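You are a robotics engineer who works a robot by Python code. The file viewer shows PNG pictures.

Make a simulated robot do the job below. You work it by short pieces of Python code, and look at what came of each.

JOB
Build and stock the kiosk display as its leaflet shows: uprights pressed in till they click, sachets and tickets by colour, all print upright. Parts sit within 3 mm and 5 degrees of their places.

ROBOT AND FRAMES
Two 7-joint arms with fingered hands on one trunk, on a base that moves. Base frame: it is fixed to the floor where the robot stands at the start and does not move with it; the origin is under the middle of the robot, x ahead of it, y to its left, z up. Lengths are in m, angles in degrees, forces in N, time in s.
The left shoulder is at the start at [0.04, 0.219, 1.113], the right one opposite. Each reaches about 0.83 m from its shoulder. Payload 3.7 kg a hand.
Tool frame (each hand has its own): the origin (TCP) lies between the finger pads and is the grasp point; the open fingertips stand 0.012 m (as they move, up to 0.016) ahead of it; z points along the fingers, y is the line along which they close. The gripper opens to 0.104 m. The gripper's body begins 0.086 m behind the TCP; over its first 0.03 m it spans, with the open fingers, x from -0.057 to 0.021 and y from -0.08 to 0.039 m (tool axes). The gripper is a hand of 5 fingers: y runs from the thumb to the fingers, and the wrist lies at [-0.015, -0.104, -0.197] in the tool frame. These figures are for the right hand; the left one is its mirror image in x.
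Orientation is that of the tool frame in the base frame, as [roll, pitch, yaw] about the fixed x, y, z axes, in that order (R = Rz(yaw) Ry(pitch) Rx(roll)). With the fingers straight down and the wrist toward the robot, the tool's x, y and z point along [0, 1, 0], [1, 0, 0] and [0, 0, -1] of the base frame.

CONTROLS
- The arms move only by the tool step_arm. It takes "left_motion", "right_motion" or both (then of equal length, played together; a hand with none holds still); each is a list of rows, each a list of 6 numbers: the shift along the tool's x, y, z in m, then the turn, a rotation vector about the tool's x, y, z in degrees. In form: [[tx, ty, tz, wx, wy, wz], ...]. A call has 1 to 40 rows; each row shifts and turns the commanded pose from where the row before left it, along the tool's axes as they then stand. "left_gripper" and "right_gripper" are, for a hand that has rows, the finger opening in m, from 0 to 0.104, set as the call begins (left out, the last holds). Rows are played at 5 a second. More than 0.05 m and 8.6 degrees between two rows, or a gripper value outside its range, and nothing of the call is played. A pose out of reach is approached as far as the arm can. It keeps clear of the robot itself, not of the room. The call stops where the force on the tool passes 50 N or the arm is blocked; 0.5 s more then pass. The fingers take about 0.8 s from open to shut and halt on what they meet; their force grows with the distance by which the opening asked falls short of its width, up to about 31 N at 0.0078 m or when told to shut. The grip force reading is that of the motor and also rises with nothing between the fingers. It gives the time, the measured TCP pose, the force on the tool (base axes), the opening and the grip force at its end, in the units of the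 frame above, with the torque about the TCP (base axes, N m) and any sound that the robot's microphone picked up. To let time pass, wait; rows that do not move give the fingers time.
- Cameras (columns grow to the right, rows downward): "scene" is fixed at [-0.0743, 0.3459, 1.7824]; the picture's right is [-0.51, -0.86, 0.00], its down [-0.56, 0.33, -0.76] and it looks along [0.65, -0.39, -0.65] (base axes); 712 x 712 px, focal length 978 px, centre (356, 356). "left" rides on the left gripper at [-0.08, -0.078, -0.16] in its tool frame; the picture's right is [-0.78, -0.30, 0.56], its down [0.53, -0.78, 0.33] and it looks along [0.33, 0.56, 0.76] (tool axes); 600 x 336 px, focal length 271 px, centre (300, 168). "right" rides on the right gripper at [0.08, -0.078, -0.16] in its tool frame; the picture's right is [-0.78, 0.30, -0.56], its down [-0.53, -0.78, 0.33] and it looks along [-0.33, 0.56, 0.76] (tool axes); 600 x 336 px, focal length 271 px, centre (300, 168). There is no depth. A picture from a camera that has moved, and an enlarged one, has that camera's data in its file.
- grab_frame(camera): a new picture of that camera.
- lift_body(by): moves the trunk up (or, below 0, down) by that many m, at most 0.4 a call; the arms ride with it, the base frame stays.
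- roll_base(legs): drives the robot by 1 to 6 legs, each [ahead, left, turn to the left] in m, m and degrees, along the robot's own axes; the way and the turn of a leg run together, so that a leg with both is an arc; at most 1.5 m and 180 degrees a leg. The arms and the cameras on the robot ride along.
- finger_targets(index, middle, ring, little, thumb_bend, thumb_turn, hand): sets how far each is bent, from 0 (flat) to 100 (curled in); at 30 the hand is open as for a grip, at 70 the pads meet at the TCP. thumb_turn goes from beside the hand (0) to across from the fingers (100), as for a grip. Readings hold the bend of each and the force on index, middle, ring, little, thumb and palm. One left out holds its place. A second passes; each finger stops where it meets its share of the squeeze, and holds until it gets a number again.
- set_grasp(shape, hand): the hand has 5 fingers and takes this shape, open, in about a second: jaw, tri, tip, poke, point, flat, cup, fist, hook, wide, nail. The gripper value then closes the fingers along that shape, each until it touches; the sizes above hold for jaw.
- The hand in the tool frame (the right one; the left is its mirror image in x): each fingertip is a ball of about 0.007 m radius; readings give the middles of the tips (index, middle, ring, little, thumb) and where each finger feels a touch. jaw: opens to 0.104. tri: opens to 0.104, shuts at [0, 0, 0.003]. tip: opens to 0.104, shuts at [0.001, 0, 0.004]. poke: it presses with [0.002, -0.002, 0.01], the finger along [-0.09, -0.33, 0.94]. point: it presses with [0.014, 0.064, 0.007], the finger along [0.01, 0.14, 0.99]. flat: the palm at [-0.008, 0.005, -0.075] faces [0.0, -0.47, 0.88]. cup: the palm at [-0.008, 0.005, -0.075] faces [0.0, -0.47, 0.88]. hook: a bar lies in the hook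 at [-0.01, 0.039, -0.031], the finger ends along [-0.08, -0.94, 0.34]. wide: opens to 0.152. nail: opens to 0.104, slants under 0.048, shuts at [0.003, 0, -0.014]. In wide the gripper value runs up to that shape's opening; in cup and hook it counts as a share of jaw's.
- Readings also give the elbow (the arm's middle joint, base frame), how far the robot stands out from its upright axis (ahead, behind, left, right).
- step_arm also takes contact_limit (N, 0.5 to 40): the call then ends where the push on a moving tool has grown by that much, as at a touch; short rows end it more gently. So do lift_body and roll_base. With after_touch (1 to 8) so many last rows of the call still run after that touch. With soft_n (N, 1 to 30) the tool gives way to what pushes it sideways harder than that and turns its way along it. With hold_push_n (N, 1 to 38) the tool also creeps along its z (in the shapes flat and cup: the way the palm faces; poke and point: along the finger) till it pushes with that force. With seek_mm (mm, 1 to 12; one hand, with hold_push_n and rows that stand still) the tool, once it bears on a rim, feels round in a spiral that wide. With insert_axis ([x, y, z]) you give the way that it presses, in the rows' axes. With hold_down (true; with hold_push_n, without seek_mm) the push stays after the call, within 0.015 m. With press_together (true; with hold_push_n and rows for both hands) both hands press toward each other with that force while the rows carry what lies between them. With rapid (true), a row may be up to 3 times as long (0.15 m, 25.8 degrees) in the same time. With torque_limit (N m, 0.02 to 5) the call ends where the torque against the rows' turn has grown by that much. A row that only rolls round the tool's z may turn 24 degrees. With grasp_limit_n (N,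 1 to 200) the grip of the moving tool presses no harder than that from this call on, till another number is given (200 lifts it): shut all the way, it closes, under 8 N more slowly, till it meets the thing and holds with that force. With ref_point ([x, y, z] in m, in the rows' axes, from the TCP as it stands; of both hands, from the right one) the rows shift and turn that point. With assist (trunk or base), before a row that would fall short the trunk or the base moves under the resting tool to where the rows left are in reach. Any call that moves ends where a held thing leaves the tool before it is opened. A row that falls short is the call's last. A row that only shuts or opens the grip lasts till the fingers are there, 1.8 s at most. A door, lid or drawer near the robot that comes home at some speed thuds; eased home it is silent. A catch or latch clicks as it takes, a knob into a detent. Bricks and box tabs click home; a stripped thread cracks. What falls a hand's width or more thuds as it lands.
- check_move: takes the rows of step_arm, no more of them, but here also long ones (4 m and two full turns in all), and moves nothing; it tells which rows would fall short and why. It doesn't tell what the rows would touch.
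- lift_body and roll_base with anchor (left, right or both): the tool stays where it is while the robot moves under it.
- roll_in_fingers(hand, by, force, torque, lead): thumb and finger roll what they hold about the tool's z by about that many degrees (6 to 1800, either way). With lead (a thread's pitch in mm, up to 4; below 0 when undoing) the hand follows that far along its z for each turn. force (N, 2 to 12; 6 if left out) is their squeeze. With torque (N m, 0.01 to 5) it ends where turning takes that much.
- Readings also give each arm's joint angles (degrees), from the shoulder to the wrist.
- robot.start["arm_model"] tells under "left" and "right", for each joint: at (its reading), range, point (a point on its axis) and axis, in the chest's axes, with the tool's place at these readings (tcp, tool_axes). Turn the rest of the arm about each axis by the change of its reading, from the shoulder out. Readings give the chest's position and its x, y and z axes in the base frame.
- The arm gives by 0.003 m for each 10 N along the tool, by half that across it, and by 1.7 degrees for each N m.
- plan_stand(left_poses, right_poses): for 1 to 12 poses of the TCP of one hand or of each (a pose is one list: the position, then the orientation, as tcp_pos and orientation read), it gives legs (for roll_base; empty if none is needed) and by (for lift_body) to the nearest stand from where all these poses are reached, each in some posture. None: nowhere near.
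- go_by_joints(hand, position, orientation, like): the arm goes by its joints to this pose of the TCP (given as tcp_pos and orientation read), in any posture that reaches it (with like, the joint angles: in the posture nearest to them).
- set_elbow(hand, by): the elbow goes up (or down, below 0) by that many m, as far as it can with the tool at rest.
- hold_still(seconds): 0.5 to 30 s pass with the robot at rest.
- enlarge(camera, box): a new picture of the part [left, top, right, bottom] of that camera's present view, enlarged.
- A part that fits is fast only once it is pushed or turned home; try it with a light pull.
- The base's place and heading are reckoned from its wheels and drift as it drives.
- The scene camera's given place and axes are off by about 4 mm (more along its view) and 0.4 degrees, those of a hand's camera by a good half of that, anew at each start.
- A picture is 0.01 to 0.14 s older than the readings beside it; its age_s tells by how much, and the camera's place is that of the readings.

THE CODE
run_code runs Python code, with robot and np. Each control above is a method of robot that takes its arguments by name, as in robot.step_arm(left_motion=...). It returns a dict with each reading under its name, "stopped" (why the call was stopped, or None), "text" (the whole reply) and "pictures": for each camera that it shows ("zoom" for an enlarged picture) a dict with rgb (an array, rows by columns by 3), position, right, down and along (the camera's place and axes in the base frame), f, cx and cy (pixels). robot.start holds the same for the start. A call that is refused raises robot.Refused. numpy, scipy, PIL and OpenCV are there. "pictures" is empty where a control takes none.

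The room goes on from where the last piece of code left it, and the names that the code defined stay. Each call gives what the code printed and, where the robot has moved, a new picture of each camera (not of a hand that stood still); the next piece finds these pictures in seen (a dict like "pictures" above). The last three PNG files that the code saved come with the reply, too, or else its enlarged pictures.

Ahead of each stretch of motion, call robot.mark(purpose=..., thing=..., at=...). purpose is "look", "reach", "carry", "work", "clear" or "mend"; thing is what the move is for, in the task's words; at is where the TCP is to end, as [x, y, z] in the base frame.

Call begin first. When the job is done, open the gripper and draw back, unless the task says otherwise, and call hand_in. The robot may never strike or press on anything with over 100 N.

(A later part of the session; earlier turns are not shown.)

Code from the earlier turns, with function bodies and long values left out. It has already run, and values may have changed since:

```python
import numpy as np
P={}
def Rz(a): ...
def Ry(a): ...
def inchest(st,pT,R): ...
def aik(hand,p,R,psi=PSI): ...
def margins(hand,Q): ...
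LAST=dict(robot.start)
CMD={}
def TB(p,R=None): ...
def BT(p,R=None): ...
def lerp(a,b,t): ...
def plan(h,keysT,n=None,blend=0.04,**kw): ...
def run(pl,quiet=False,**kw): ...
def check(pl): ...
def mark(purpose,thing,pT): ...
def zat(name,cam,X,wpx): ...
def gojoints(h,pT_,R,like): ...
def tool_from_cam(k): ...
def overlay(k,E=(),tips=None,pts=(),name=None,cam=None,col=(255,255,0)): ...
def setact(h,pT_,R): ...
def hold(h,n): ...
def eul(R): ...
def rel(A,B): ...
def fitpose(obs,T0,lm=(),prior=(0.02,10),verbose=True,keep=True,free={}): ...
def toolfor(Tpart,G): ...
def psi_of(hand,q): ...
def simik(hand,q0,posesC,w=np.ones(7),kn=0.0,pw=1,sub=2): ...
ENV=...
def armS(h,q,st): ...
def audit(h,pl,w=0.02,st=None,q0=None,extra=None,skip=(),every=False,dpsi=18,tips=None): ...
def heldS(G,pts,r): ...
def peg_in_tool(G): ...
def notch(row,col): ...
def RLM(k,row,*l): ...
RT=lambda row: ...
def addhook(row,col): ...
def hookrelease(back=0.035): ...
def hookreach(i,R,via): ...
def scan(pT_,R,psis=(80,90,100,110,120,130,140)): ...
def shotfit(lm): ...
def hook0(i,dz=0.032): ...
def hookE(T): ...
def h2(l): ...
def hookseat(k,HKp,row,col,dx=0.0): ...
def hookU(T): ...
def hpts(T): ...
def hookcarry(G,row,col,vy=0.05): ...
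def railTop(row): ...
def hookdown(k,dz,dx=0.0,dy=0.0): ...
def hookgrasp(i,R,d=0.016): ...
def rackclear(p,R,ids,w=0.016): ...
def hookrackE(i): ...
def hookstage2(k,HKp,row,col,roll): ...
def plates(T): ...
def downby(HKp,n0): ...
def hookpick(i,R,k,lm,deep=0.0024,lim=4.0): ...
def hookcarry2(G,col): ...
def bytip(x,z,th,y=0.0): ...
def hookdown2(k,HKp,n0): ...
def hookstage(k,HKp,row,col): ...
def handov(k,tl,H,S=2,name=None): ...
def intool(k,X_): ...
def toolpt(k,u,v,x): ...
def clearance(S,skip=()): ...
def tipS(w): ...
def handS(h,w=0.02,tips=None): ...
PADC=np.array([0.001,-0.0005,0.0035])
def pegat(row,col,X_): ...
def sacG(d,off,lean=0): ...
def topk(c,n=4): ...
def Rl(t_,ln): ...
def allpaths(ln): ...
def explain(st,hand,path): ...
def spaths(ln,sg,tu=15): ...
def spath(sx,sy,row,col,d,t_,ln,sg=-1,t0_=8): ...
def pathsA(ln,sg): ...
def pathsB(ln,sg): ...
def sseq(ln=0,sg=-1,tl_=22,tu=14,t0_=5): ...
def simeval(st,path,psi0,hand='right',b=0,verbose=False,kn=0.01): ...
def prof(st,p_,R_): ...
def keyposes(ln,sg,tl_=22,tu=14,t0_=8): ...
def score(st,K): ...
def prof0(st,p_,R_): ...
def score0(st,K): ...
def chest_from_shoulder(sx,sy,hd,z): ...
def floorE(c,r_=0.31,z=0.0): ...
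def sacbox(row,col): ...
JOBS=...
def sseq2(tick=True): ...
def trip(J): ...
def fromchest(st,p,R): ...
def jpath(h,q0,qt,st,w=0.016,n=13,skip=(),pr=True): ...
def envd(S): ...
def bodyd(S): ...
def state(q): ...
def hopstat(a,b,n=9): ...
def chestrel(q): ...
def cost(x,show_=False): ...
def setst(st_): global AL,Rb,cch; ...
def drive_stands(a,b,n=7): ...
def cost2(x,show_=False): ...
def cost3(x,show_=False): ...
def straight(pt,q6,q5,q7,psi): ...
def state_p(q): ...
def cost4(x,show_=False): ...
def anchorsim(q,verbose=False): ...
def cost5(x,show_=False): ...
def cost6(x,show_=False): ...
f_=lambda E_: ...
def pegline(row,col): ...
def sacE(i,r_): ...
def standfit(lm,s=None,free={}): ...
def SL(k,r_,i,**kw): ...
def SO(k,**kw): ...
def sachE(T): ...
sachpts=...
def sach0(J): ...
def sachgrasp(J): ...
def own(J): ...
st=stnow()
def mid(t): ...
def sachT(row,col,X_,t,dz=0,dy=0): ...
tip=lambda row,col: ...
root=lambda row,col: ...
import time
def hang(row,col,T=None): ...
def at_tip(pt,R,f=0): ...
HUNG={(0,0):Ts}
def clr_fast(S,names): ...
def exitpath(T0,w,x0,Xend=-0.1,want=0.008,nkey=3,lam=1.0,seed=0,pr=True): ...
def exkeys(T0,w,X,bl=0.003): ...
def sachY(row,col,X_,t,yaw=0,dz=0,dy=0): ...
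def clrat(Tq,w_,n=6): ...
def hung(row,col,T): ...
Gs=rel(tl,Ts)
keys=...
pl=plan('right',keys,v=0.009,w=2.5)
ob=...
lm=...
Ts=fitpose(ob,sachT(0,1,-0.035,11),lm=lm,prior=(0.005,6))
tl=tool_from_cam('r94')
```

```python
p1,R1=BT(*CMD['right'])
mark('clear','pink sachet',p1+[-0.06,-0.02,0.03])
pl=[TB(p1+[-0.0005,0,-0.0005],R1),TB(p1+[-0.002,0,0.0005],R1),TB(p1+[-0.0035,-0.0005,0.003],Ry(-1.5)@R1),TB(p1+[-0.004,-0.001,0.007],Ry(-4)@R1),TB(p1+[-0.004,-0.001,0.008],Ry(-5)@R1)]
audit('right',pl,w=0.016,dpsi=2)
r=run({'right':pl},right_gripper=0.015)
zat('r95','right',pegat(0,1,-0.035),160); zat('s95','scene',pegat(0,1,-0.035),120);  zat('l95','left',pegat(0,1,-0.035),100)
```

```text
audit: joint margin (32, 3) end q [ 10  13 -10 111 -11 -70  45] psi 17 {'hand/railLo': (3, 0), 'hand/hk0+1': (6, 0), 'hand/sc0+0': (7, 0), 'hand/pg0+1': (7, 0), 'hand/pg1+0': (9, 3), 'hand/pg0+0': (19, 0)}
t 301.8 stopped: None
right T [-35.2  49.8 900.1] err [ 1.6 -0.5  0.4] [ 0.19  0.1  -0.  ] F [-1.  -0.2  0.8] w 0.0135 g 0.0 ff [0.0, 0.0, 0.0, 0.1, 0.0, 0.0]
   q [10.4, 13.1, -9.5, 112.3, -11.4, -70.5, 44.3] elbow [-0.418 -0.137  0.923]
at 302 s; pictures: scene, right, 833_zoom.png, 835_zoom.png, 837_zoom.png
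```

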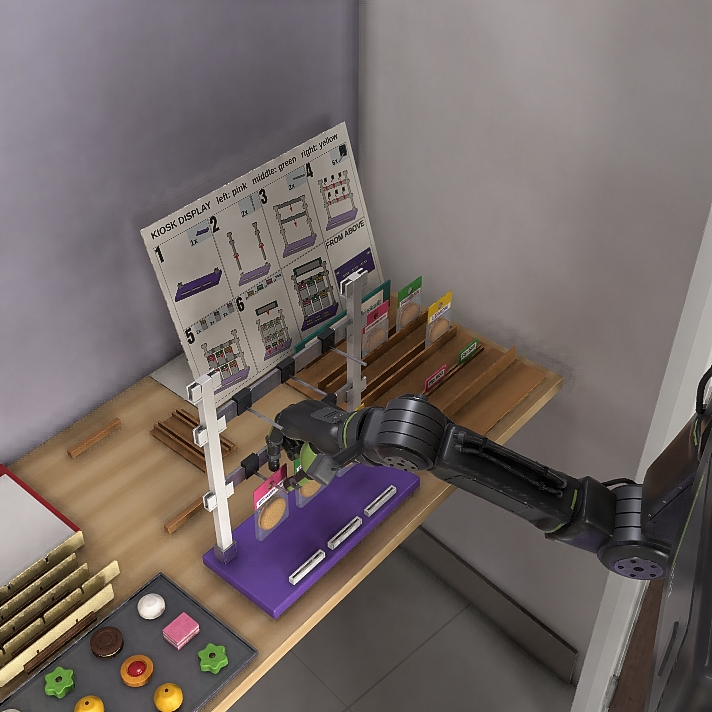

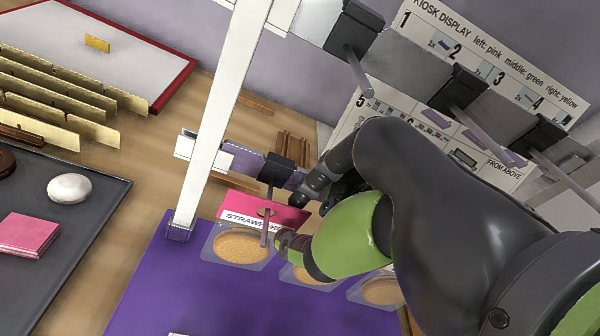

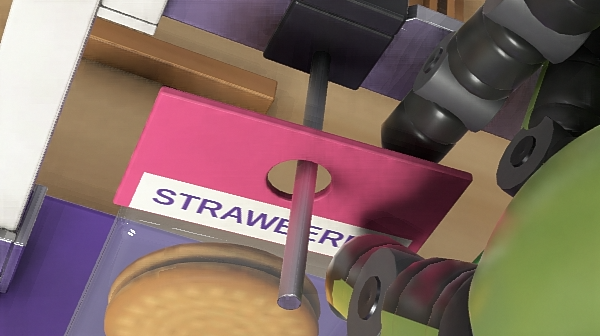

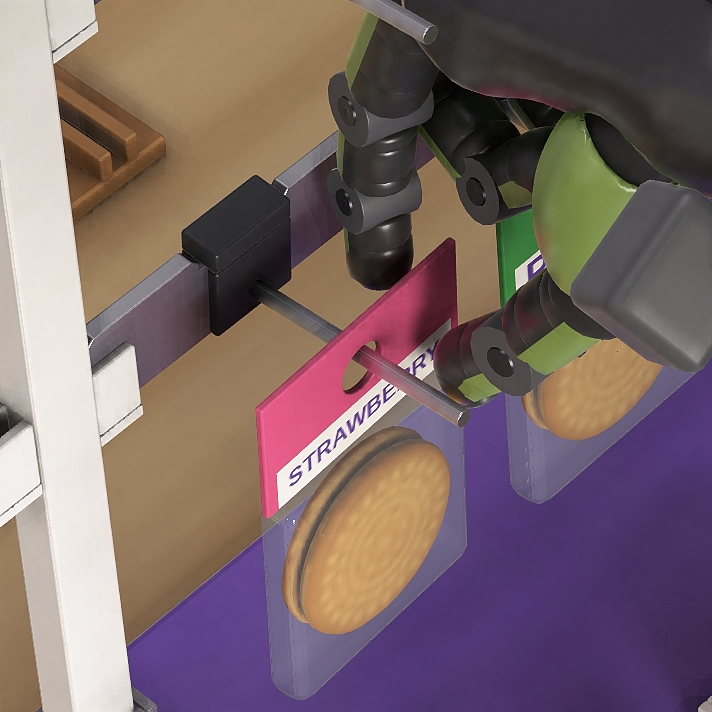

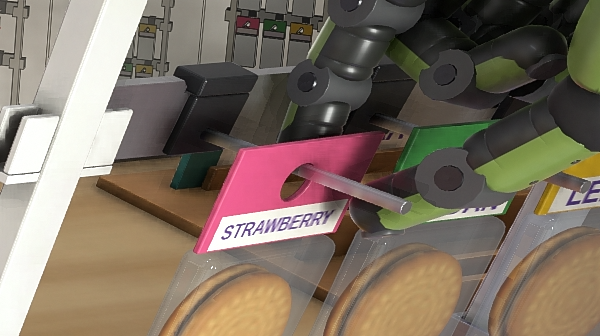

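```python
ob=SO('r95',TL=(161,92),BL=(113,204),lTL=(143,173),lBL=(128,208),H=(299,180),TR=(472,179))+SO('s95',TL=(261,408),TR=(455,241),BL=(267,518),H=(360,367),lTL=(277,472),lBL=(278,510),lTR=(451,317))+SO('l95',TL=(247,150),TR=(384,133),BL=(199,254),H=(298,182),lTL=(222,219),lBL=(207,252),lTR=(349,199),lBR=(332,232))
lm=[('r95',tip(0,1),289,302),('s95',tip(0,1),464,418),('l95',tip(0,1),406,208),('r95',root(0,1),321,56),('s95',root(0,1),258,289),('l95',root(0,1),204,136)]
Ts=fitpose(ob,sachT(0,1,-0.035,0),lm=lm,prior=(0.005,6))
print('hole - peg line',(Ts[0]-pegat(0,1,Ts[0][0]))*1000)
tl=tool_from_cam('r95'); setact('right',*tl); FT=np.array(LAST['right_fingertips'])
ix=tl[0]+tl[1]@FT[0]; print('index',ix*1000,'in card',Ts[1].T@(ix-Ts[0])*1000, FT[0])
hung(0,1,Ts)
overlay('s95',sachE(Ts))
```

```text
fit p [-34.7  71.1 897. ] eul [0.32 1.04 3.42] rms 1.9 sd [0.24 0.21 0.32] [0.24 0.4  0.22] {}
    ('r95', '-1,cw,-cd', 113, 204) [-0.9 -4.4]
    ('r95', '-1,lw,-cd', 128, 208) [-0.  -4.5]
    ('s95', '-1,cw,-cd', 267, 518) [4.7 0.8]
    ('r95', [-5.0, 70.9, 898.1], 321, 56) [-1.3  4.1]
hole - peg line [ 0.     -0.0396 -3.5495]
index [-20.7179  49.0305 900.3257] in card [ 12.5408 -22.7998   3.7085] [0.0003 0.0141 0.0039]
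at 302 s; pictures: ov_s95.png
```

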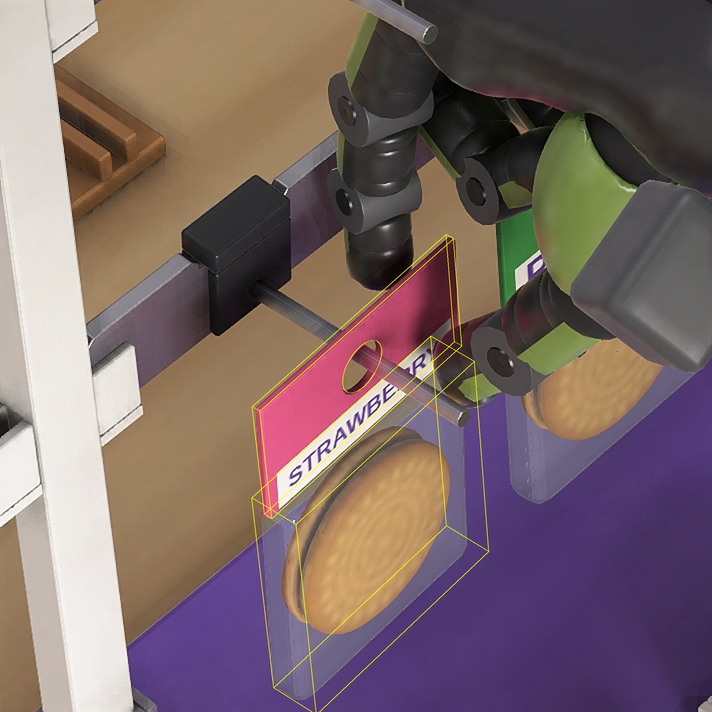

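```python
time.sleep(1.5)
zat('r96','right',pegat(0,1,-0.035),160); zat('s96','scene',pegat(0,1,-0.035),120);  zat('l96','left',pegat(0,1,-0.035),100)
for a,b in (('r95','r96'),('s95','s96'),('l95','l96')):
    d=np.abs(P[a]['rgb'].astype(int)-P[b]['rgb'].astype(int)).max(2); print((d>40).sum())
```

```text
11052
0
0
at 302 s; pictures: 840_zoom.png, 842_zoom.png, 844_zoom.png
```

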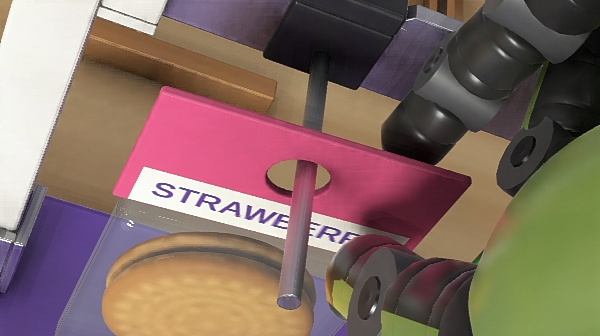

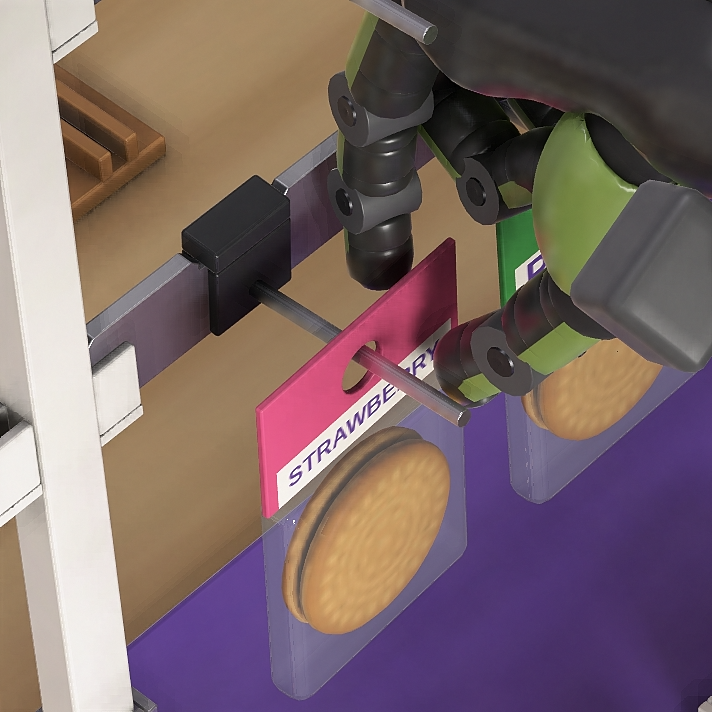

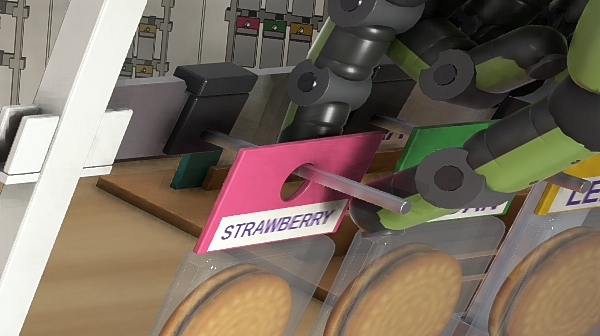

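```python
ob=SO('r96',TL=(162,91),BL=(112,194),lTL=(142,167),lBL=(127,199),H=(298,178),TR=(471,183))+SO('s96',TL=(261,408),TR=(455,241),BL=(267,518),H=(360,367),lTL=(277,472),lBL=(278,510),lTR=(451,317))+SO('l96',TL=(247,150),TR=(384,133),BL=(199,254),H=(298,182),lTL=(222,219),lBL=(207,252),lTR=(349,199),lBR=(332,232))
lm=[('r96',tip(0,1),289,302),('s96',tip(0,1),464,418),('l96',tip(0,1),406,208),('r96',root(0,1),321,56),('s96',root(0,1),258,289),('l96',root(0,1),204,136)]
Ts=fitpose(ob,sachT(0,1,-0.035,0),lm=lm,prior=(0.005,6))
print('hole - peg line',(Ts[0]-pegat(0,1,Ts[0][0]))*1000)
tl=tool_from_cam('r96'); setact('right',*tl)
ix=tl[0]+tl[1]@FT[0]; print('index',ix*1000,'in card',Ts[1].T@(ix-Ts[0])*1000, FT[0])
hung(0,1,Ts)
```

```text
fit p [-34.9  71.3 897.3] eul [0.65 0.   3.22] rms 1.2 sd [0.24 0.21 0.32] [0.24 0.4  0.22] {}
hole - peg line [ 0.      0.1545 -3.272 ]
index [-21.117   49.0272 900.4732] in card [ 12.4813 -22.9252   3.4654] [0.0003 0.0141 0.0039]
at 302 s; pictures: none, as the robot has not moved
```

```python
mark('work','pink sachet',BT(*CMD['right'])[0]+[-0.006,0,0.002])
p1,R1=BT(*CMD['right'])
pl=[TB(p1+np.array(d)/1000,R1) for d in ([-2.5,0,1],[-4.5,0,1.7],[-5.4,0,2],[-5.9,0,2],[-5.9,0,2])]
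audit('right',pl,w=0.0135,dpsi=2)
r=run({'right':pl}); time.sleep(1.0)
zat('r97','right',pegat(0,1,-0.035),160); zat('s97','scene',pegat(0,1,-0.035),120);  zat('l97','left',pegat(0,1,-0.035),100)
```

```text
audit: joint margin (31, 1) end q [  9  13 -10 113 -11 -70  45] psi 17 {'hand/sc0+1': (-1, 3), 'hand/pg1+0': (8, 2), 'hand/pg0+1': (9, 0), 'hand/sb0+1': (10, 0), 'hand/railLo': (12, 0), 'hand/hk0+1': (13, 0)}
t 303.6 stopped: None
right T [-41.7  49.2 903.3] err [-0.1 -0.9  1.5] [-0.16 -0.03  0.1 ] F [-0.2  0.6 -0.1] w 0.0135 g 0.1 ff [0.1, 0.0, 0.1, 0.0, 0.0, 0.0]
   q [9.6, 13.0, -9.6, 113.9, -11.7, -71.2, 44.3] elbow [-0.421 -0.135  0.92 ]
at 304 s; pictures: scene, right, 847_zoom.png, 849_zoom.png, 851_zoom.png
```

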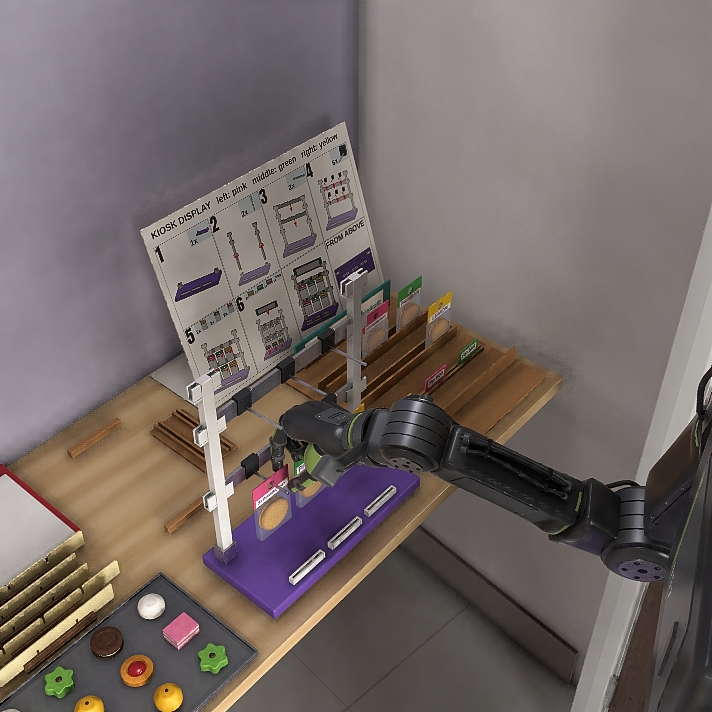

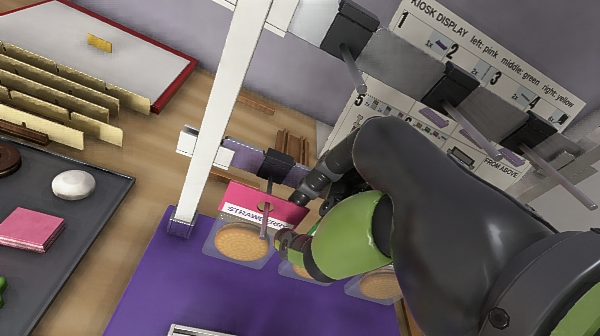

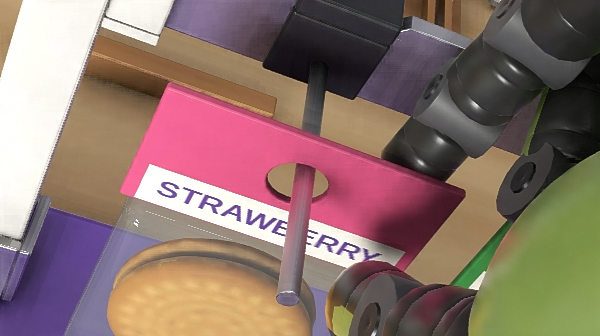

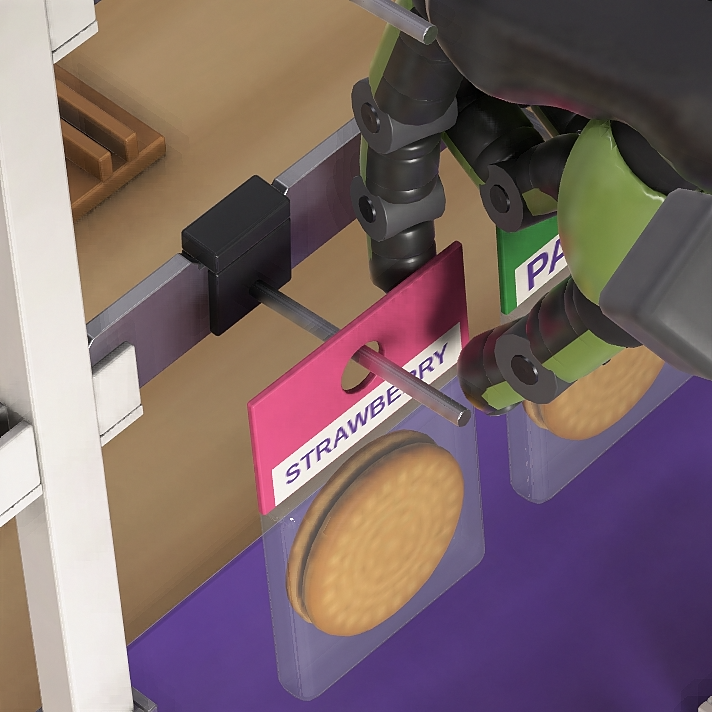

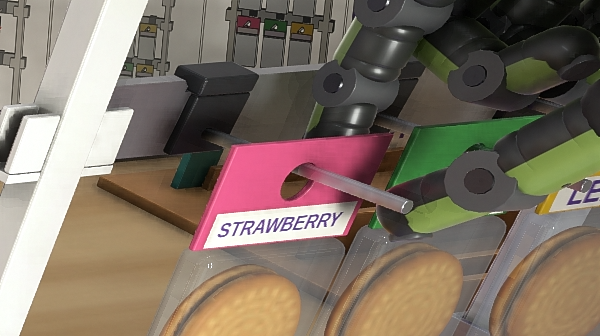

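```python
ob=SO('r97',TL=(168,88),BL=(120,193),lTL=(150,164),lBL=(135,198),H=(297,182),TR=(465,196))+SO('s97',TL=(254,405),TR=(463,243),BL=(263,515),H=(362,366),lTL=(272,469),lBL=(275,506),lTR=(460,322))+SO('l97',TL=(236,147),TR=(392,134),BL=(192,250),H=(298,182),lTL=(217,215),lBL=(202,249),lTR=(360,202),lBR=(343,234))
lm=[('r97',tip(0,1),288,299),('s97',tip(0,1),464,418),('l97',tip(0,1),407,207),('r97',root(0,1),320,66),('s97',root(0,1),258,289),('l97',root(0,1),205,135)]
Ts=fitpose(ob,sachT(0,1,-0.035,0),lm=lm,prior=(0.005,6))
tl=tool_from_cam('r97'); setact('right',*tl)
ix=tl[0]+tl[1]@FT[0]; print('index',ix*1000,'in card',Ts[1].T@(ix-Ts[0])*1000)
hung(0,1,Ts)
for j in (3,4,5):
    for t0 in (2,5,8):
        Jt=dict(JOBS[j],t0=t0); g,Rg=sachgrasp(Jt); o=[]
        for ps in (-15,-8,0):
            a=aik('right',*inchest(st,g,Rg),np.radians([ps]))
            o.append(None if a is None else (a[0][0,0].astype(int).tolist(),round(margins('right',a[0][0,0])),round(clearance(armS('right',a[0][0,0],st))['door']*1000)))
        print(j,t0,o[1],clrat((g,Rg),0.016,5))
K=exitpath(tl,0.0135,[[3,-2,8,8,0,0],[-1,-3,21,15,0,0],[-25,-6,24,15,0,0],[-62,-15,20,12,0,0]],Xend=-0.1)
```

```text
fit p [-34.9  70.9 897. ] eul [-0.21  1.35 -1.46] rms 1.2 sd [0.24 0.21 0.32] [0.25 0.42 0.24] {}
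index [-27.6203  48.6309 902.3594] in card [  7.7376 -22.0873   5.4613]
3 2 ([51, 39, 22, 23, 23, -50, -32], 22, 68) {'c21': 5, 'b21': 12, 'c22': 24, 'b22': 36, 'c12': 39}
3 5 ([46, 38, 26, 31, 25, -51, -32], 29, 65) {'c21': 5, 'b21': 12, 'c22': 24, 'b22': 36, 'c12': 38}
3 8 ([42, 36, 28, 36, 26, -50, -33], 35, 64) {'c21': 5, 'b21': 11, 'c22': 24, 'b22': 36, 'c12': 37}
4 2 ([49, 37, 23, 27, 5, -44, -30], 26, 73) {'c22': 5, 'b22': 13, 'c12': 23, 'c21': 28, 'b12': 35}
4 5 ([44, 36, 26, 33, 7, -43, -30], 32, 71) {'c22': 5, 'b22': 12, 'c12': 21, 'c21': 28, 'b12': 34}
4 8 ([41, 35, 28, 38, 8, -42, -30], 36, 69) {'c22': 5, 'b22': 11, 'c12': 18, 'c21': 27, 'b12': 34}
5 2 ([30, 31, 35, 59, 6, -58, -31], 54, 69) {'c12': 5, 'b12': 13, 'c22': 25, 'c21': 32, 'b22': 35}
5 5 ([27, 30, 37, 61, 8, -56, -31], 53, 70) {'c12': 5, 'b12': 12, 'c22': 27, 'c21': 34, 'b22': 36}
5 8 ([25, 29, 38, 63, 10, -54, -31], 52, 71) {'c12': 5, 'b12': 11, 'c22': 29, 'b22': 36, 'c21': 36}
[[  4.7  -0.8   9.1  10.   -1.4  -3.2]
 [ -7.    1.2  36.4  22.8   2.4  -6.7]
 [-25.7  -5.8  25.2  15.9  -0.2  -0.8]
 [-61.2 -14.8  20.1  12.3  -0.   -0. ]]
{'sc0+1': (-2, np.float64(1.4)), 'pg0+1': (9, np.float64(7.9)), 'pg1+0': (8, np.float64(7.6))}
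at 304 s; pictures: none, as the robot has not moved
```

```python
JOBS[3]['t0']=5; JOBS[4]['t0']=5; JOBS[5]['t0']=3
J=JOBS[3]; g,Rg=sachgrasp(J); g1=g+[0.0008,-0.0012,-0.001]
EX=exkeys(tl,0.0135,[[3.5,-1,8,9],[0,-1,20,17],[-22,-5,24,17]])
res=[]
for XA,YA in ((-0.105,0.03),(-0.11,0.0),(-0.11,-0.025)):
    A=(np.array([XA,YA,0.925]),Rl(30,9))
    pl=plan('right',EX+[(np.array([-0.095,0.035,0.922]),Rl(33,10),0.02),A],slow_start=0.07,w=5)
    qe=simik('right',LAST['right_joint angles'],[inchest(st,*BT(*p)) for p in pl],kn=0.03,pw=3)[-1]
    for XB,YB in ((-0.08,-0.25),(-0.06,-0.27),(-0.04,-0.29),(-0.02,-0.31),(0.0,-0.32)):
      for zB in (0.91,0.94):
        for ps in (-14,-8,0):
            B=(np.array([XB,YB,zB]),Rl(14,3)); qt=aik('right',*inchest(st,*B),np.radians([ps]))[0][0,0]
            res.append((jpath('right',qe,qt,st,pr=False),XA,YA,round(psi_of('right',qe)),round(margins('right',qe)),XB,YB,zB,ps,round(margins('right',qt)),int(qt[1])))
for XB in (-0.08,-0.06,-0.04,-0.02,0.0):
    for r_ in sorted([r_ for r_ in res if r_[5]==XB],key=lambda r_:-r_[0][0])[:4]: print(r_)
```

```text
((14, 'pg1-1'), -0.11, -0.025, 31, 12, -0.08, -0.25, 0.91, 0, 30, 16)
((13, 'pg1-1'), -0.11, -0.025, 31, 12, -0.08, -0.25, 0.91, -8, 30, 12)
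((13, 'pg1-1'), -0.11, -0.025, 31, 12, -0.08, -0.25, 0.94, 0, 27, 19)
((11, 'pg1-1'), -0.11, -0.025, 31, 12, -0.08, -0.25, 0.94, -8, 27, 14)
((13, 'pg0-1'), -0.11, -0.025, 31, 12, -0.06, -0.27, 0.91, 0, 36, 20)
((13, 'pg1-1'), -0.11, -0.025, 31, 12, -0.06, -0.27, 0.94, 0, 33, 22)
((10, 'pg1-1'), -0.11, -0.025, 31, 12, -0.06, -0.27, 0.91, -8, 36, 15)
((8, 'pg1-1'), -0.11, -0.025, 31, 12, -0.06, -0.27, 0.94, -8, 32, 18)
((10, 'pg1-1'), -0.11, -0.025, 31, 12, -0.04, -0.29, 0.94, 0, 37, 25)
((9, 'sc0-1'), -0.11, -0.025, 31, 12, -0.04, -0.29, 0.91, 0, 42, 23)
((7, 'pg1-1'), -0.11, -0.025, 31, 12, -0.04, -0.29, 0.91, -8, 38, 19)
((6, 'pg1-1'), -0.11, -0.025, 31, 12, -0.04, -0.29, 0.94, -8, 33, 21)
((8, 'pg1-1'), -0.11, -0.025, 31, 12, -0.02, -0.31, 0.94, 0, 39, 28)
((6, 'sc0-1'), -0.11, -0.025, 31, 12, -0.02, -0.31, 0.91, 0, 43, 26)
((5, 'pg1-1'), -0.11, -0.025, 31, 12, -0.02, -0.31, 0.91, -8, 40, 23)
((4, 'pg1-1'), -0.11, -0.025, 31, 12, -0.02, -0.31, 0.94, -8, 35, 25)
((6, 'sc0-1'), -0.11, -0.025, 31, 12, 0.0, -0.32, 0.91, 0, 45, 29)
((6, 'pg1-1'), -0.11, -0.025, 31, 12, 0.0, -0.32, 0.94, 0, 41, 31)
((4, 'pg1-1'), -0.11, -0.025, 31, 12, 0.0, -0.32, 0.91, -8, 42, 25)
((2, 'pg1-1'), -0.11, -0.025, 31, 12, 0.0, -0.32, 0.91, -14, 40, 23)
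at 304 s; pictures: none, as the robot has not moved
```

```python
res=[]
for XA,YA,tA in ((-0.115,-0.025,30),(-0.122,-0.025,26),(-0.115,-0.04,30),(-0.122,-0.04,24)):
    A=(np.array([XA,YA,0.922]),Rl(tA,9))
    pl=plan('right',EX+[(np.array([-0.1,0.035,0.922]),Rl(33,10),0.025),A],slow_start=0.07,w=5)
    qe=simik('right',LAST['right_joint angles'],[inchest(st,*BT(*p)) for p in pl],kn=0.03,pw=3)[-1]
    for XB,YB in ((-0.08,-0.25),(-0.05,-0.28),(-0.02,-0.3)):
      for zB,tB in ((0.91,14),(0.92,25),(0.93,30)):
        for ps in (-8,0):
            B=(np.array([XB,YB,zB]),Rl(tB,5)); qt=aik('right',*inchest(st,*B),np.radians([ps]))[0][0,0]
            res.append((jpath('right',qe,qt,st,pr=False),XA,YA,tA,round(psi_of('right',qe)),round(margins('right',qe)),XB,YB,zB,tB,ps,round(margins('right',qt)),int(qt[1])))
for XB in (-0.08,-0.05,-0.02):
    for r_ in sorted([r_ for r_ in res if r_[6]==XB],key=lambda r_:-r_[0][0])[:5]: print(r_)
```

```text
((18, 'pg0-1'), -0.122, -0.025, 26, 32, 10, -0.08, -0.25, 0.91, 14, 0, 31, 17)
((18, 'pg0-1'), -0.122, -0.025, 26, 32, 10, -0.08, -0.25, 0.93, 30, 0, 27, 11)
((17, 'pg0-1'), -0.122, -0.025, 26, 32, 10, -0.08, -0.25, 0.92, 25, 0, 28, 12)
((16, 'pg1-1'), -0.115, -0.025, 30, 31, 12, -0.08, -0.25, 0.91, 14, -8, 31, 12)
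((16, 'pg0-1'), -0.115, -0.025, 30, 31, 12, -0.08, -0.25, 0.92, 25, 0, 28, 12)
((14, 'pg0-1'), -0.115, -0.025, 30, 31, 12, -0.05, -0.28, 0.92, 25, -8, 37, 14)
((14, 'pg0-1'), -0.122, -0.025, 26, 32, 10, -0.05, -0.28, 0.91, 14, -8, 37, 18)
((14, 'pg0-1'), -0.122, -0.025, 26, 32, 10, -0.05, -0.28, 0.92, 25, 0, 37, 18)
((14, 'pg1-1'), -0.122, -0.025, 26, 32, 10, -0.05, -0.28, 0.93, 30, 0, 36, 16)
((13, 'pg1-1'), -0.115, -0.025, 30, 31, 12, -0.05, -0.28, 0.91, 14, -8, 37, 18)
((12, 'pg0-1'), -0.122, -0.025, 26, 32, 10, -0.02, -0.3, 0.92, 25, -8, 42, 18)
((11, 'door'), -0.115, -0.04, 30, 34, 11, -0.02, -0.3, 0.91, 14, -8, 39, 22)
((11, 'door'), -0.115, -0.04, 30, 34, 11, -0.02, -0.3, 0.91, 14, 0, 43, 26)
((11, 'door'), -0.115, -0.04, 30, 34, 11, -0.02, -0.3, 0.92, 25, -8, 42, 18)
((11, 'door'), -0.115, -0.04, 30, 34, 11, -0.02, -0.3, 0.92, 25, 0, 45, 22)
at 304 s; pictures: none, as the robot has not moved
```

```python
A=(np.array([-0.105,0.025,0.924]),Rl(31,9))
pl=plan('right',EX+[(np.array([-0.09,0.037,0.923]),Rl(34,10),0.015),A],slow_start=0.07,w=5); print(len(pl))
qe=audit('right',pl,w=0.0135,dpsi=3)
if check({'right':pl}):
    mark('clear','pink sachet',A[0])
    r=run({'right':pl}); q0=np.array(LAST['right_joint angles']); print(psi_of('right',q0))
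    zat('s98','scene',pegat(0,1,-0.035)+[0,-0.01,-0.02],130); overlay('s98',sachE(HUNG[(0,1)])+sachE(HUNG[(0,0)]))
    res=[]
    for XM,YM in ((-0.11,-0.12),(-0.1,-0.15),(-0.115,-0.15),(-0.1,-0.18)):
      for pm in (8,12):
        M=(np.array([XM,YM,0.925]),Rl(22,6)); qM=aik('right',*inchest(st,*M),np.radians([pm]))[0][0,0]; c1=jpath('right',q0,qM,st,pr=False)
        for dB in ([-0.035,0.008,0.055],[-0.06,0.015,0.06]):
            B=(g1+dB,Rl(8,0)); qB=aik('right',*inchest(st,*B),np.radians([-8]))[0][0,0]
            print(XM,YM,pm,qM.astype(int),c1,dB,jpath('right',qM,qB,st,pr=False))
```

```text
9
audit: joint margin (15, 8) end q [ -7  20 -11 129 -19 -59  47] psi 24 {'hand/sc0+1': (-1, 0), 'hand/pg1+0': (6, 3), 'hand/pg0+1': (9, 0), 'hand/sb0+1': (13, 0), 'hand/sc0+0': (13, 0), 'hand/railLo': (16, 2)}
{'right': 9} every row is in reach
t 305.9 stopped: None
right T [-105.4   25.   926.7] err [-0.4  0.   2.7] [-0.48 -0.32 -0.04] F [0.2 0.2 0. ] w 0.0135 g 0.1 ff [0.0, 0.0, 0.0, 0.1, 0.0, 0.1]
   q [-7.6, 20.2, -11.3, 129.6, -20.1, -59.3, 46.2] elbow [-0.496 -0.206  0.925]
23.324630913804295
-0.11 -0.12 8 [-11  10  25 131  17 -65   7] (21, 'pg0-1') [-0.035, 0.008, 0.055] (22, 'upRp0')
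-0.11 -0.12 8 [-11  10  25 131  17 -65   7] (21, 'pg0-1') [-0.06, 0.015, 0.06] (29, 'upRp1')
-0.11 -0.12 12 [-13  13  24 131  16 -63  11] (21, 'pg0-1') [-0.035, 0.008, 0.055] (26, 'upRp0')
-0.11 -0.12 12 [-13  13  24 131  16 -63  11] (21, 'pg0-1') [-0.06, 0.015, 0.06] (32, 'upRp1')
-0.1 -0.15 8 [-10  12  31 128  23 -64   3] (14, 'pg0-1') [-0.035, 0.008, 0.055] (39, 'c21')
-0.1 -0.15 8 [-10  12  31 128  23 -64   3] (14, 'pg0-1') [-0.06, 0.015, 0.06] (44, 'upRp1')
-0.1 -0.15 12 [-12  15  29 128  23 -63   6] (13, 'pg0-1') [-0.035, 0.008, 0.055] (39, 'c21')
-0.1 -0.15 12 [-12  15  29 128  23 -63   6] (13, 'pg0-1') [-0.06, 0.015, 0.06] (47, 'upRp1')
-0.115 -0.15 8 [-13  11  32 130  23 -64   2] (19, 'pg0-1') [-0.035, 0.008, 0.055] (39, 'c21')
-0.115 -0.15 8 [-13  11  32 130  23 -64   2] (19, 'pg0-1') [-0.06, 0.015, 0.06] (50, 'upRp0')
-0.115 -0.15 12 [-15  14  30 130  23 -63   6] (18, 'pg0-1') [-0.035, 0.008, 0.055] (39, 'c21')
-0.115 -0.15 12 [-15  14  30 130  23 -63   6] (18, 'pg0-1') [-0.06, 0.015, 0.06] (54, 'upRp0')
-0.1 -0.18 8 [-11  13  36 126  29 -64  -1] (10, 'pg0-1') [-0.035, 0.008, 0.055] (39, 'c21')
-0.1 -0.18 8 [-11  13  36 126  29 -64  -1] (10, 'pg0-1') [-0.06, 0.015, 0.06] (56, 'c21')
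-0.1 -0.18 12 [-13  16  35 126  29 -62   2] (8, 'pg0-1') [-0.035, 0.008, 0.055] (39, 'c21')
-0.1 -0.18 12 [-13  16  35 126  29 -62   2] (8, 'pg0-1') [-0.06, 0.015, 0.06] (56, 'c21')
at 306 s; pictures: scene, right, ov_s98.png
```

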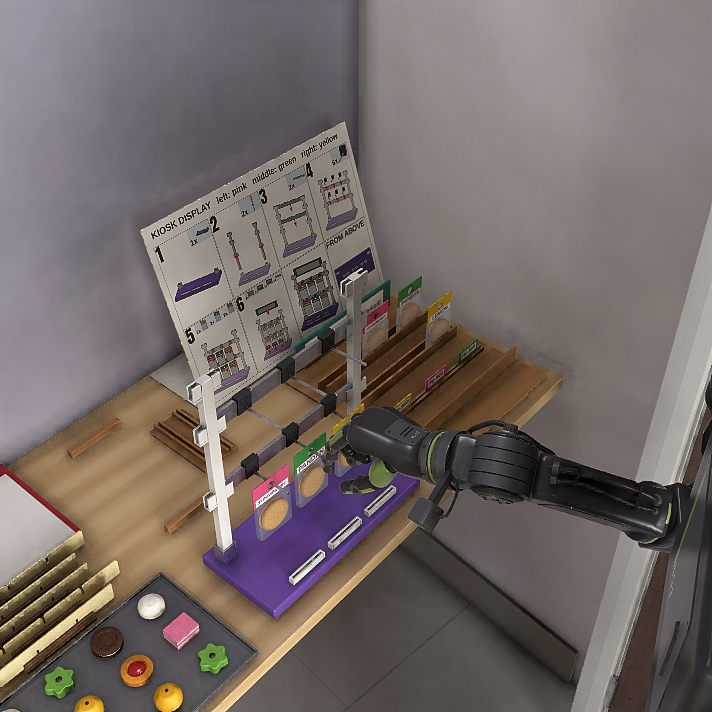

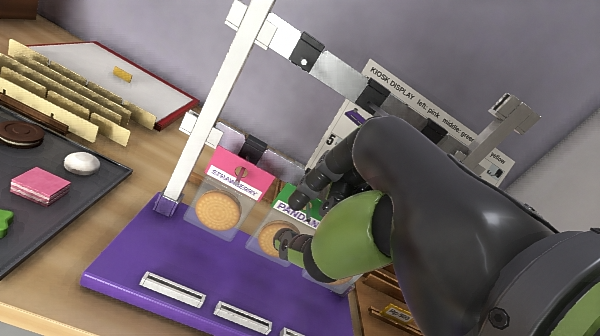

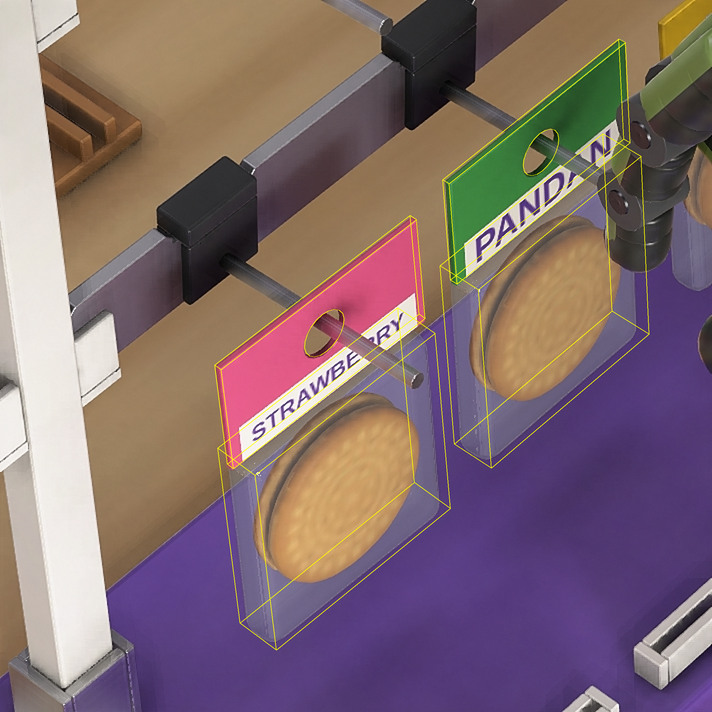

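```python
M=(np.array([-0.113,-0.125,0.93]),Rl(22,6)); qM=aik('right',*inchest(st,*M),np.radians([12]))[0][0,0]; print(jpath('right',q0,qM,st,pr=False))
B=(g1+[-0.04,0.008,0.052],Rl(8,0)); qB=aik('right',*inchest(st,*B),np.radians([-8]))[0][0,0]; print(jpath('right',qM,qB,st,pr=False))
mark('reach','pink sachet',g1)
gojoints('right',*M,qM); q0=np.array(LAST['right_joint angles']); wc=jpath('right',q0,qB,st,pr=False); print(wc)
if wc[0]>=18:
    gojoints('right',*B,qB); print(psi_of('right',LAST['right_joint angles']))
    zat('r99','right',sach0(J)[0],130); overlay('r99',sachE(sach0(J)))
    pl=plan('right',[(g1+[0,0,0.038],Rg,0.012),(g1,Rg)],slow_end=0.05); print(len(pl))
    audit('right',pl,w=0.016,dpsi=3,every=True)
```

```text
(24, 'pg0-1')
(32, 'upRp0')
t 307.8 stopped: None
right T [-111.9 -125.5  930. ] err [ 1.1 -0.5  0. ] [-0.06  0.01 -0.09] F [0.3 0.8 0.4] w 0.0135 g 0.0 ff [0.0, 0.1, 0.0, 0.0, 0.1, 0.0]
   q [-13.9, 14.6, 25.9, 132.8, 18.1, -64.8, 11.3] elbow [-0.535 -0.202  0.928]
(34, 'upRp1')
t 310.4 stopped: None
right T [  82.2 -328.6  903.3] err [ 1.3 -2.7  0.2] [ 0.    0.3  -0.04] F [-0.2  0.5  0.4] w 0.0135 g 0.0 ff [0.0, 0.1, 0.0, 0.0, 0.0, 0.0]
   q [31.3, 34.3, 34.4, 63.5, 24.8, -67.1, -25.2] elbow [-0.309 -0.222  1.012]
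-6.2754096958232175
5
0 [ 0.095 -0.329  0.898] [ 35  35  32  55  24 -64 -26] -7 51
1 [ 0.12  -0.334  0.884] [ 45  38  27  37  22 -57 -30] -9 36
2 [ 0.121 -0.334  0.864] [ 46  38  27  32  23 -52 -32] -10 30
3 [ 0.121 -0.334  0.854] [ 47  38  27  29  23 -50 -34] -10 28
4 [ 0.121 -0.334  0.851] [ 47  38  27  28  23 -50 -34] -10 27
audit: joint margin (27, 4) end q [ 47  38  27  28  23 -50 -34] psi -10 {'hand/c21': (4, 2), 'hand/b21': (10, 4), 'hand/c22': (22, 4), 'hand/b22': (34, 4), 'hand/c12': (37, 4), 'hand/slot2': (42, 4)}
at 310 s; pictures: scene, right, ov_r99.png
```

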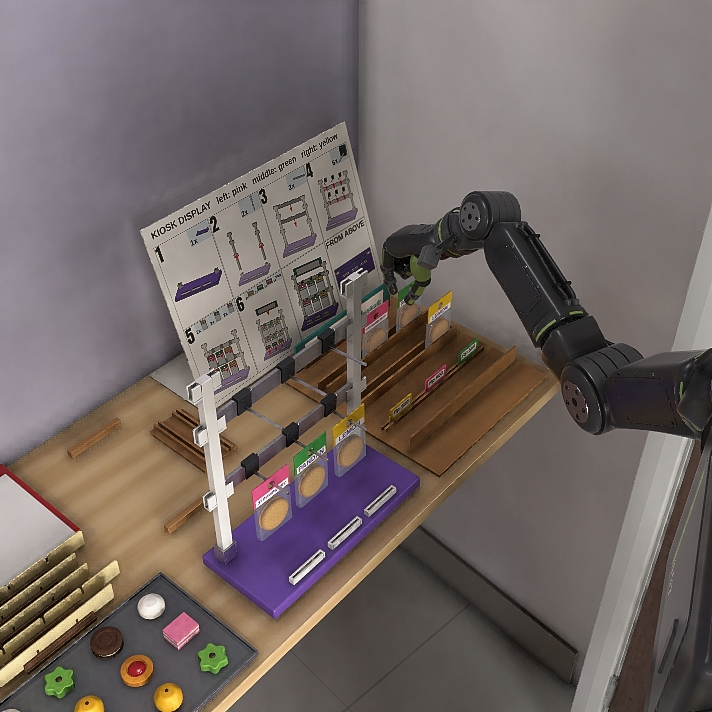

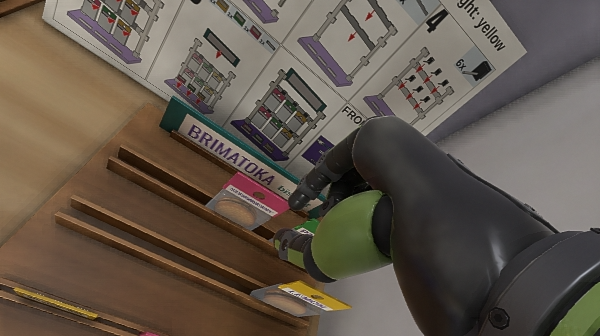

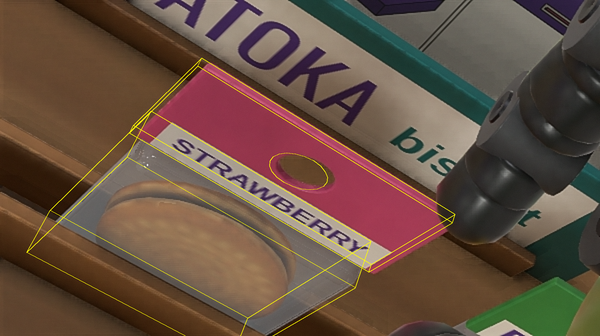

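```python
g1=g+[0.0005,-0.0008,-0.0012]
pl=plan('right',[(g1+[0,0,0.04],Rg,0.012),(g1,Rg)],slow_end=0.055)
mark('reach','pink sachet',g1)
r=run({'right':pl},quiet=True,right_gripper=0.017)
r=run({'right':hold('right',5)},right_gripper=0.0,grasp_limit_n=4)
zat('r100','right',sach0(J)[0],160); zat('s100','scene',sach0(J)[0],100)
```

```text
t 314.2 stopped: None
right T [ 121.6 -333.9  851.9] err [ 1.  -0.4  1. ] [0.1  0.1  0.16] F [0.3 0.2 0. ] w 0.0001 g 3.4 ff [5.2, 0.0, 0.1, 0.1, 5.1, 0.1]
   q [45.7, 37.9, 28.1, 32.5, 24.1, -52.0, -33.3] elbow [-0.265 -0.224  1.062]
right_touch [[0.002, -0.0015, 0.0038], None, None, None, [0.0, -0.0038, 0.0041]]
at 314 s; pictures: scene, right, 866_zoom.png, 868_zoom.png
```

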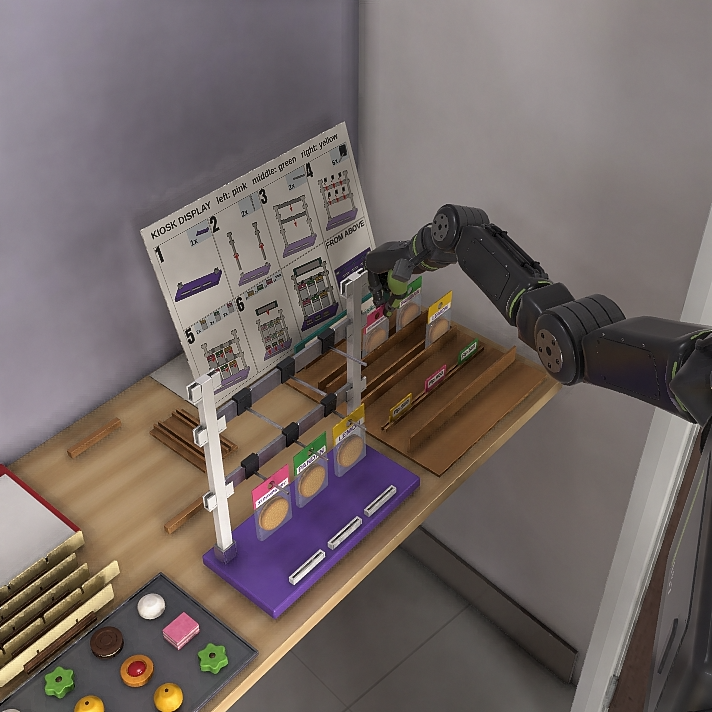

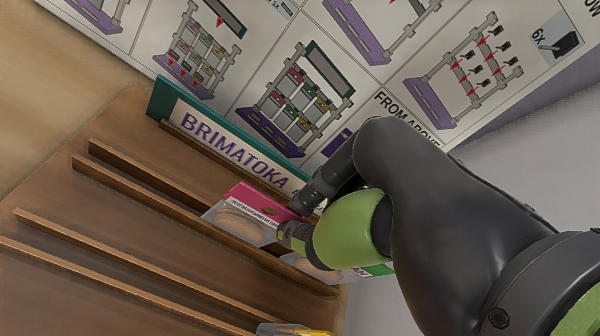

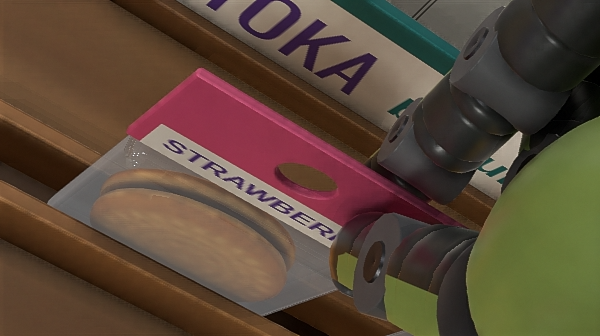

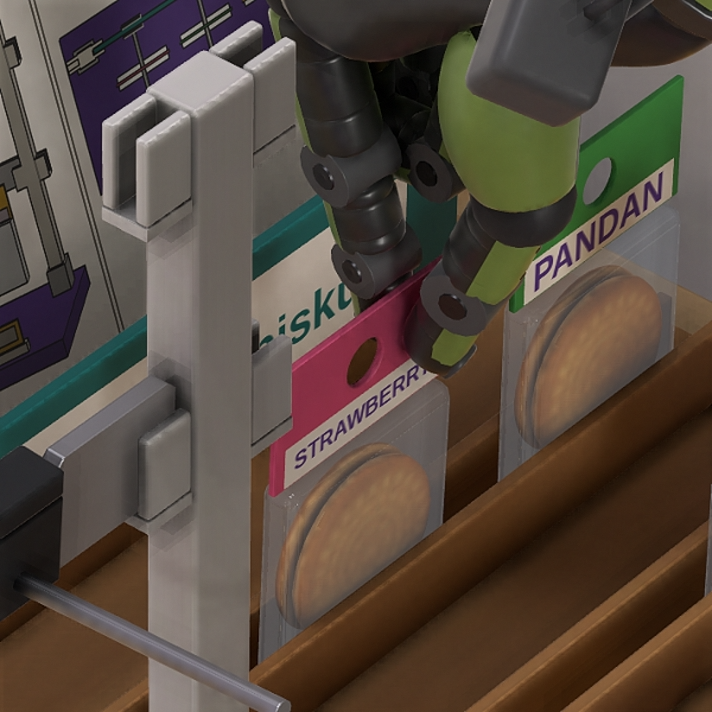

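```python
ob=SO('r100',TL=(196,74),BL=(127,131),lTL=(161,124),lBL=(141,140),H=(307,181))+SO('s100',BL=(276,495),H=(363,363),lTL=(286,450),lBL=(285,487))
Ts=fitpose(ob,sach0(J),prior=(0.003,2.0))
tl=tool_from_cam('r100'); padc=Ts[1].T@(tl[0]+tl[1]@PADC-Ts[0]); print(tl[0]*1000,'pad in card',padc*1000)
for k in own(J): ENV.pop(k,None)
Rrel=Rl(3,0).T@Rz(5)   # card in the tool: it turns about 5 degrees and follows the tilt
Gn=(PADC-Rrel@np.array([0.0005,padc[1],padc[2]-0.0005]),Rrel); HSs=heldS(Gn,sachpts,0.001)
p0,R0=BT(*CMD['right'])
Tp=toolfor(sachT(1,1,-0.079,10),Gn); print(Tp[0],eul(Tp[1]))
Rm=Rl(14,0)
keys=[(p0+[0,0,0.056],R0,0.014),([0.04,-0.295,0.935],lerp((p0,R0),(p0,Rm),0.45)[1],0.05),([-0.055,-0.21,0.985],lerp((p0,R0),(p0,Rm),0.9)[1],0.05),([-0.104,-0.11,1.01],Rm,0.05),([-0.104,0.02,1.014],Tp[1],0.03),Tp]
pl=plan('right',keys,slow_end=0.04,slow_start=0.08); print(len(pl))
audit('right',pl,w=0.002,extra=HSs,dpsi=3,every=True,skip=('slot2','rack','table'))
check({'right':pl})
for t_ in (10,7,4,1):
    Tq=toolfor(sachY(1,1,-0.0352,t_,0,dz=-0.003),Gn); print(t_,eul(Tq[1]))
    for w_ in (0.002,0.014): print('    ',w_,clrat(Tq,w_))
```

```text
fit p [ 119.  -316.1  848.3] eul [-0.06 -1.13  0.35] rms 1.1 sd [0.76 0.87 0.93] [0.52 0.6  0.61] {}
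[ 120.4214 -334.8706  851.5959] pad in card [  1.1261 -17.7308  -0.2679]
[-0.0788  0.0542  1.0166] [167.04  -0.87  85.08]
21
0 [ 0.121 -0.334  0.854] [ 46  38  27  30  23 -51 -33] -10 28
1 [ 0.121 -0.334  0.864] [ 46  38  27  32  23 -53 -32] -10 31
2 [ 0.121 -0.334  0.878] [ 46  38  27  36  22 -55 -30] -9 34
3 [ 0.12  -0.333  0.898] [ 45  38  27  40  22 -59 -29] -9 38
4 [ 0.101 -0.324  0.914] [ 38  36  29  54  23 -66 -24] -6 49
5 [ 0.071 -0.31   0.924] [ 29  33  33  70  23 -71 -21] -5 43
6 [ 0.043 -0.293  0.936] [ 23  30  35  82  23 -76 -17] -4 39
7 [ 0.016 -0.273  0.948] [ 19  27  37  93  23 -80 -14] -3 35
8 [-0.008 -0.252  0.96 ] [ 16  24  37 102  22 -83 -12] -3 31
9 [-0.032 -0.23   0.973] [ 13  22  37 111  21 -87  -9] -3 27
10 [-0.053 -0.205  0.984] [ 12  19  36 119  20 -90  -6] -3 24
11 [-0.071 -0.176  0.993] [ 11  17  33 125  17 -94  -2] -2 18
12 [-0.086 -0.146  1.001] [ 11  15  29 130  13 -97   0] -1 13
13 [-0.097 -0.114  1.007] [ 12  13  23 134   8 -99   3] 0 9
14 [-0.103 -0.079  1.011] [  13   11   15  136    1 -102    7] 1 8
15 [-0.104 -0.045  1.012] [  16    8    8  135   -5 -103   11] 3 8
16 [-0.104 -0.01   1.013] [  18    5    0  133  -12 -105   15] 4 10
17 [-0.098  0.024  1.014] [  21    2   -5  130  -18 -105   18] 6 10
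18 [-0.086  0.044  1.016] [  23    1   -7  126  -20 -104   20] 6 11
19 [-0.08   0.052  1.016] [  25    1   -8  124  -20 -103   20] 6 11
20 [-0.079  0.054  1.017] [  25    1   -8  123  -21 -103   21] 7 11
audit: joint margin (8, 14) end q [  25    1   -8  123  -21 -103   21] psi 7 {'held/pg1+1': (10, 20), 'hand/pg1+1': (10, 20), 'hand/pg1-1': (19, 14), 'hand/pg1+0': (20, 16), 'held/c22': (24, 0), 'hand/c22': (25, 0)}
{'right': 21} every row is in reach
10 [167.04  -0.87  85.08]
     0.002 {'pg1+1': 7, 'hk1+1': 8, 'railUp': 11, 'hk1+0': 31, 'upLp2': 33, 'pg1+0': 36}
     0.014 {'hk1+1': 4, 'pg1+1': 6, 'railUp': 7, 'hk1+0': 31, 'upLp2': 33, 'pg1+0': 36}
7 [170.03  -0.61  85.04]
     0.002 {'hk1+1': 7, 'pg1+1': 7, 'railUp': 9, 'hk1+0': 29, 'upLp2': 32, 'pg1+0': 36}
     0.014 {'hk1+1': 3, 'railUp': 5, 'pg1+1': 6, 'hk1+0': 29, 'upLp2': 32, 'pg1+0': 36}
4 [173.02  -0.35  85.01]
     0.002 {'hk1+1': 5, 'pg1+1': 7, 'railUp': 8, 'hk1+0': 27, 'upLp2': 30, 'pg1+0': 36}
     0.014 {'hk1+1': 1, 'railUp': 4, 'pg1+1': 6, 'hk1+0': 27, 'upLp2': 30, 'pg1+0': 36}
1 [176.    -0.09  85.  ]
     0.002 {'hk1+1': 4, 'railUp': 7, 'pg1+1': 7, 'hk1+0': 26, 'upLp2': 29, 'pg1+0': 36}
     0.014 {'hk1+1': 0, 'railUp': 2, 'pg1+1': 6, 'hk1+0': 26, 'upLp2': 29, 'pg1+0': 36}
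at 314 s; pictures: scene
```

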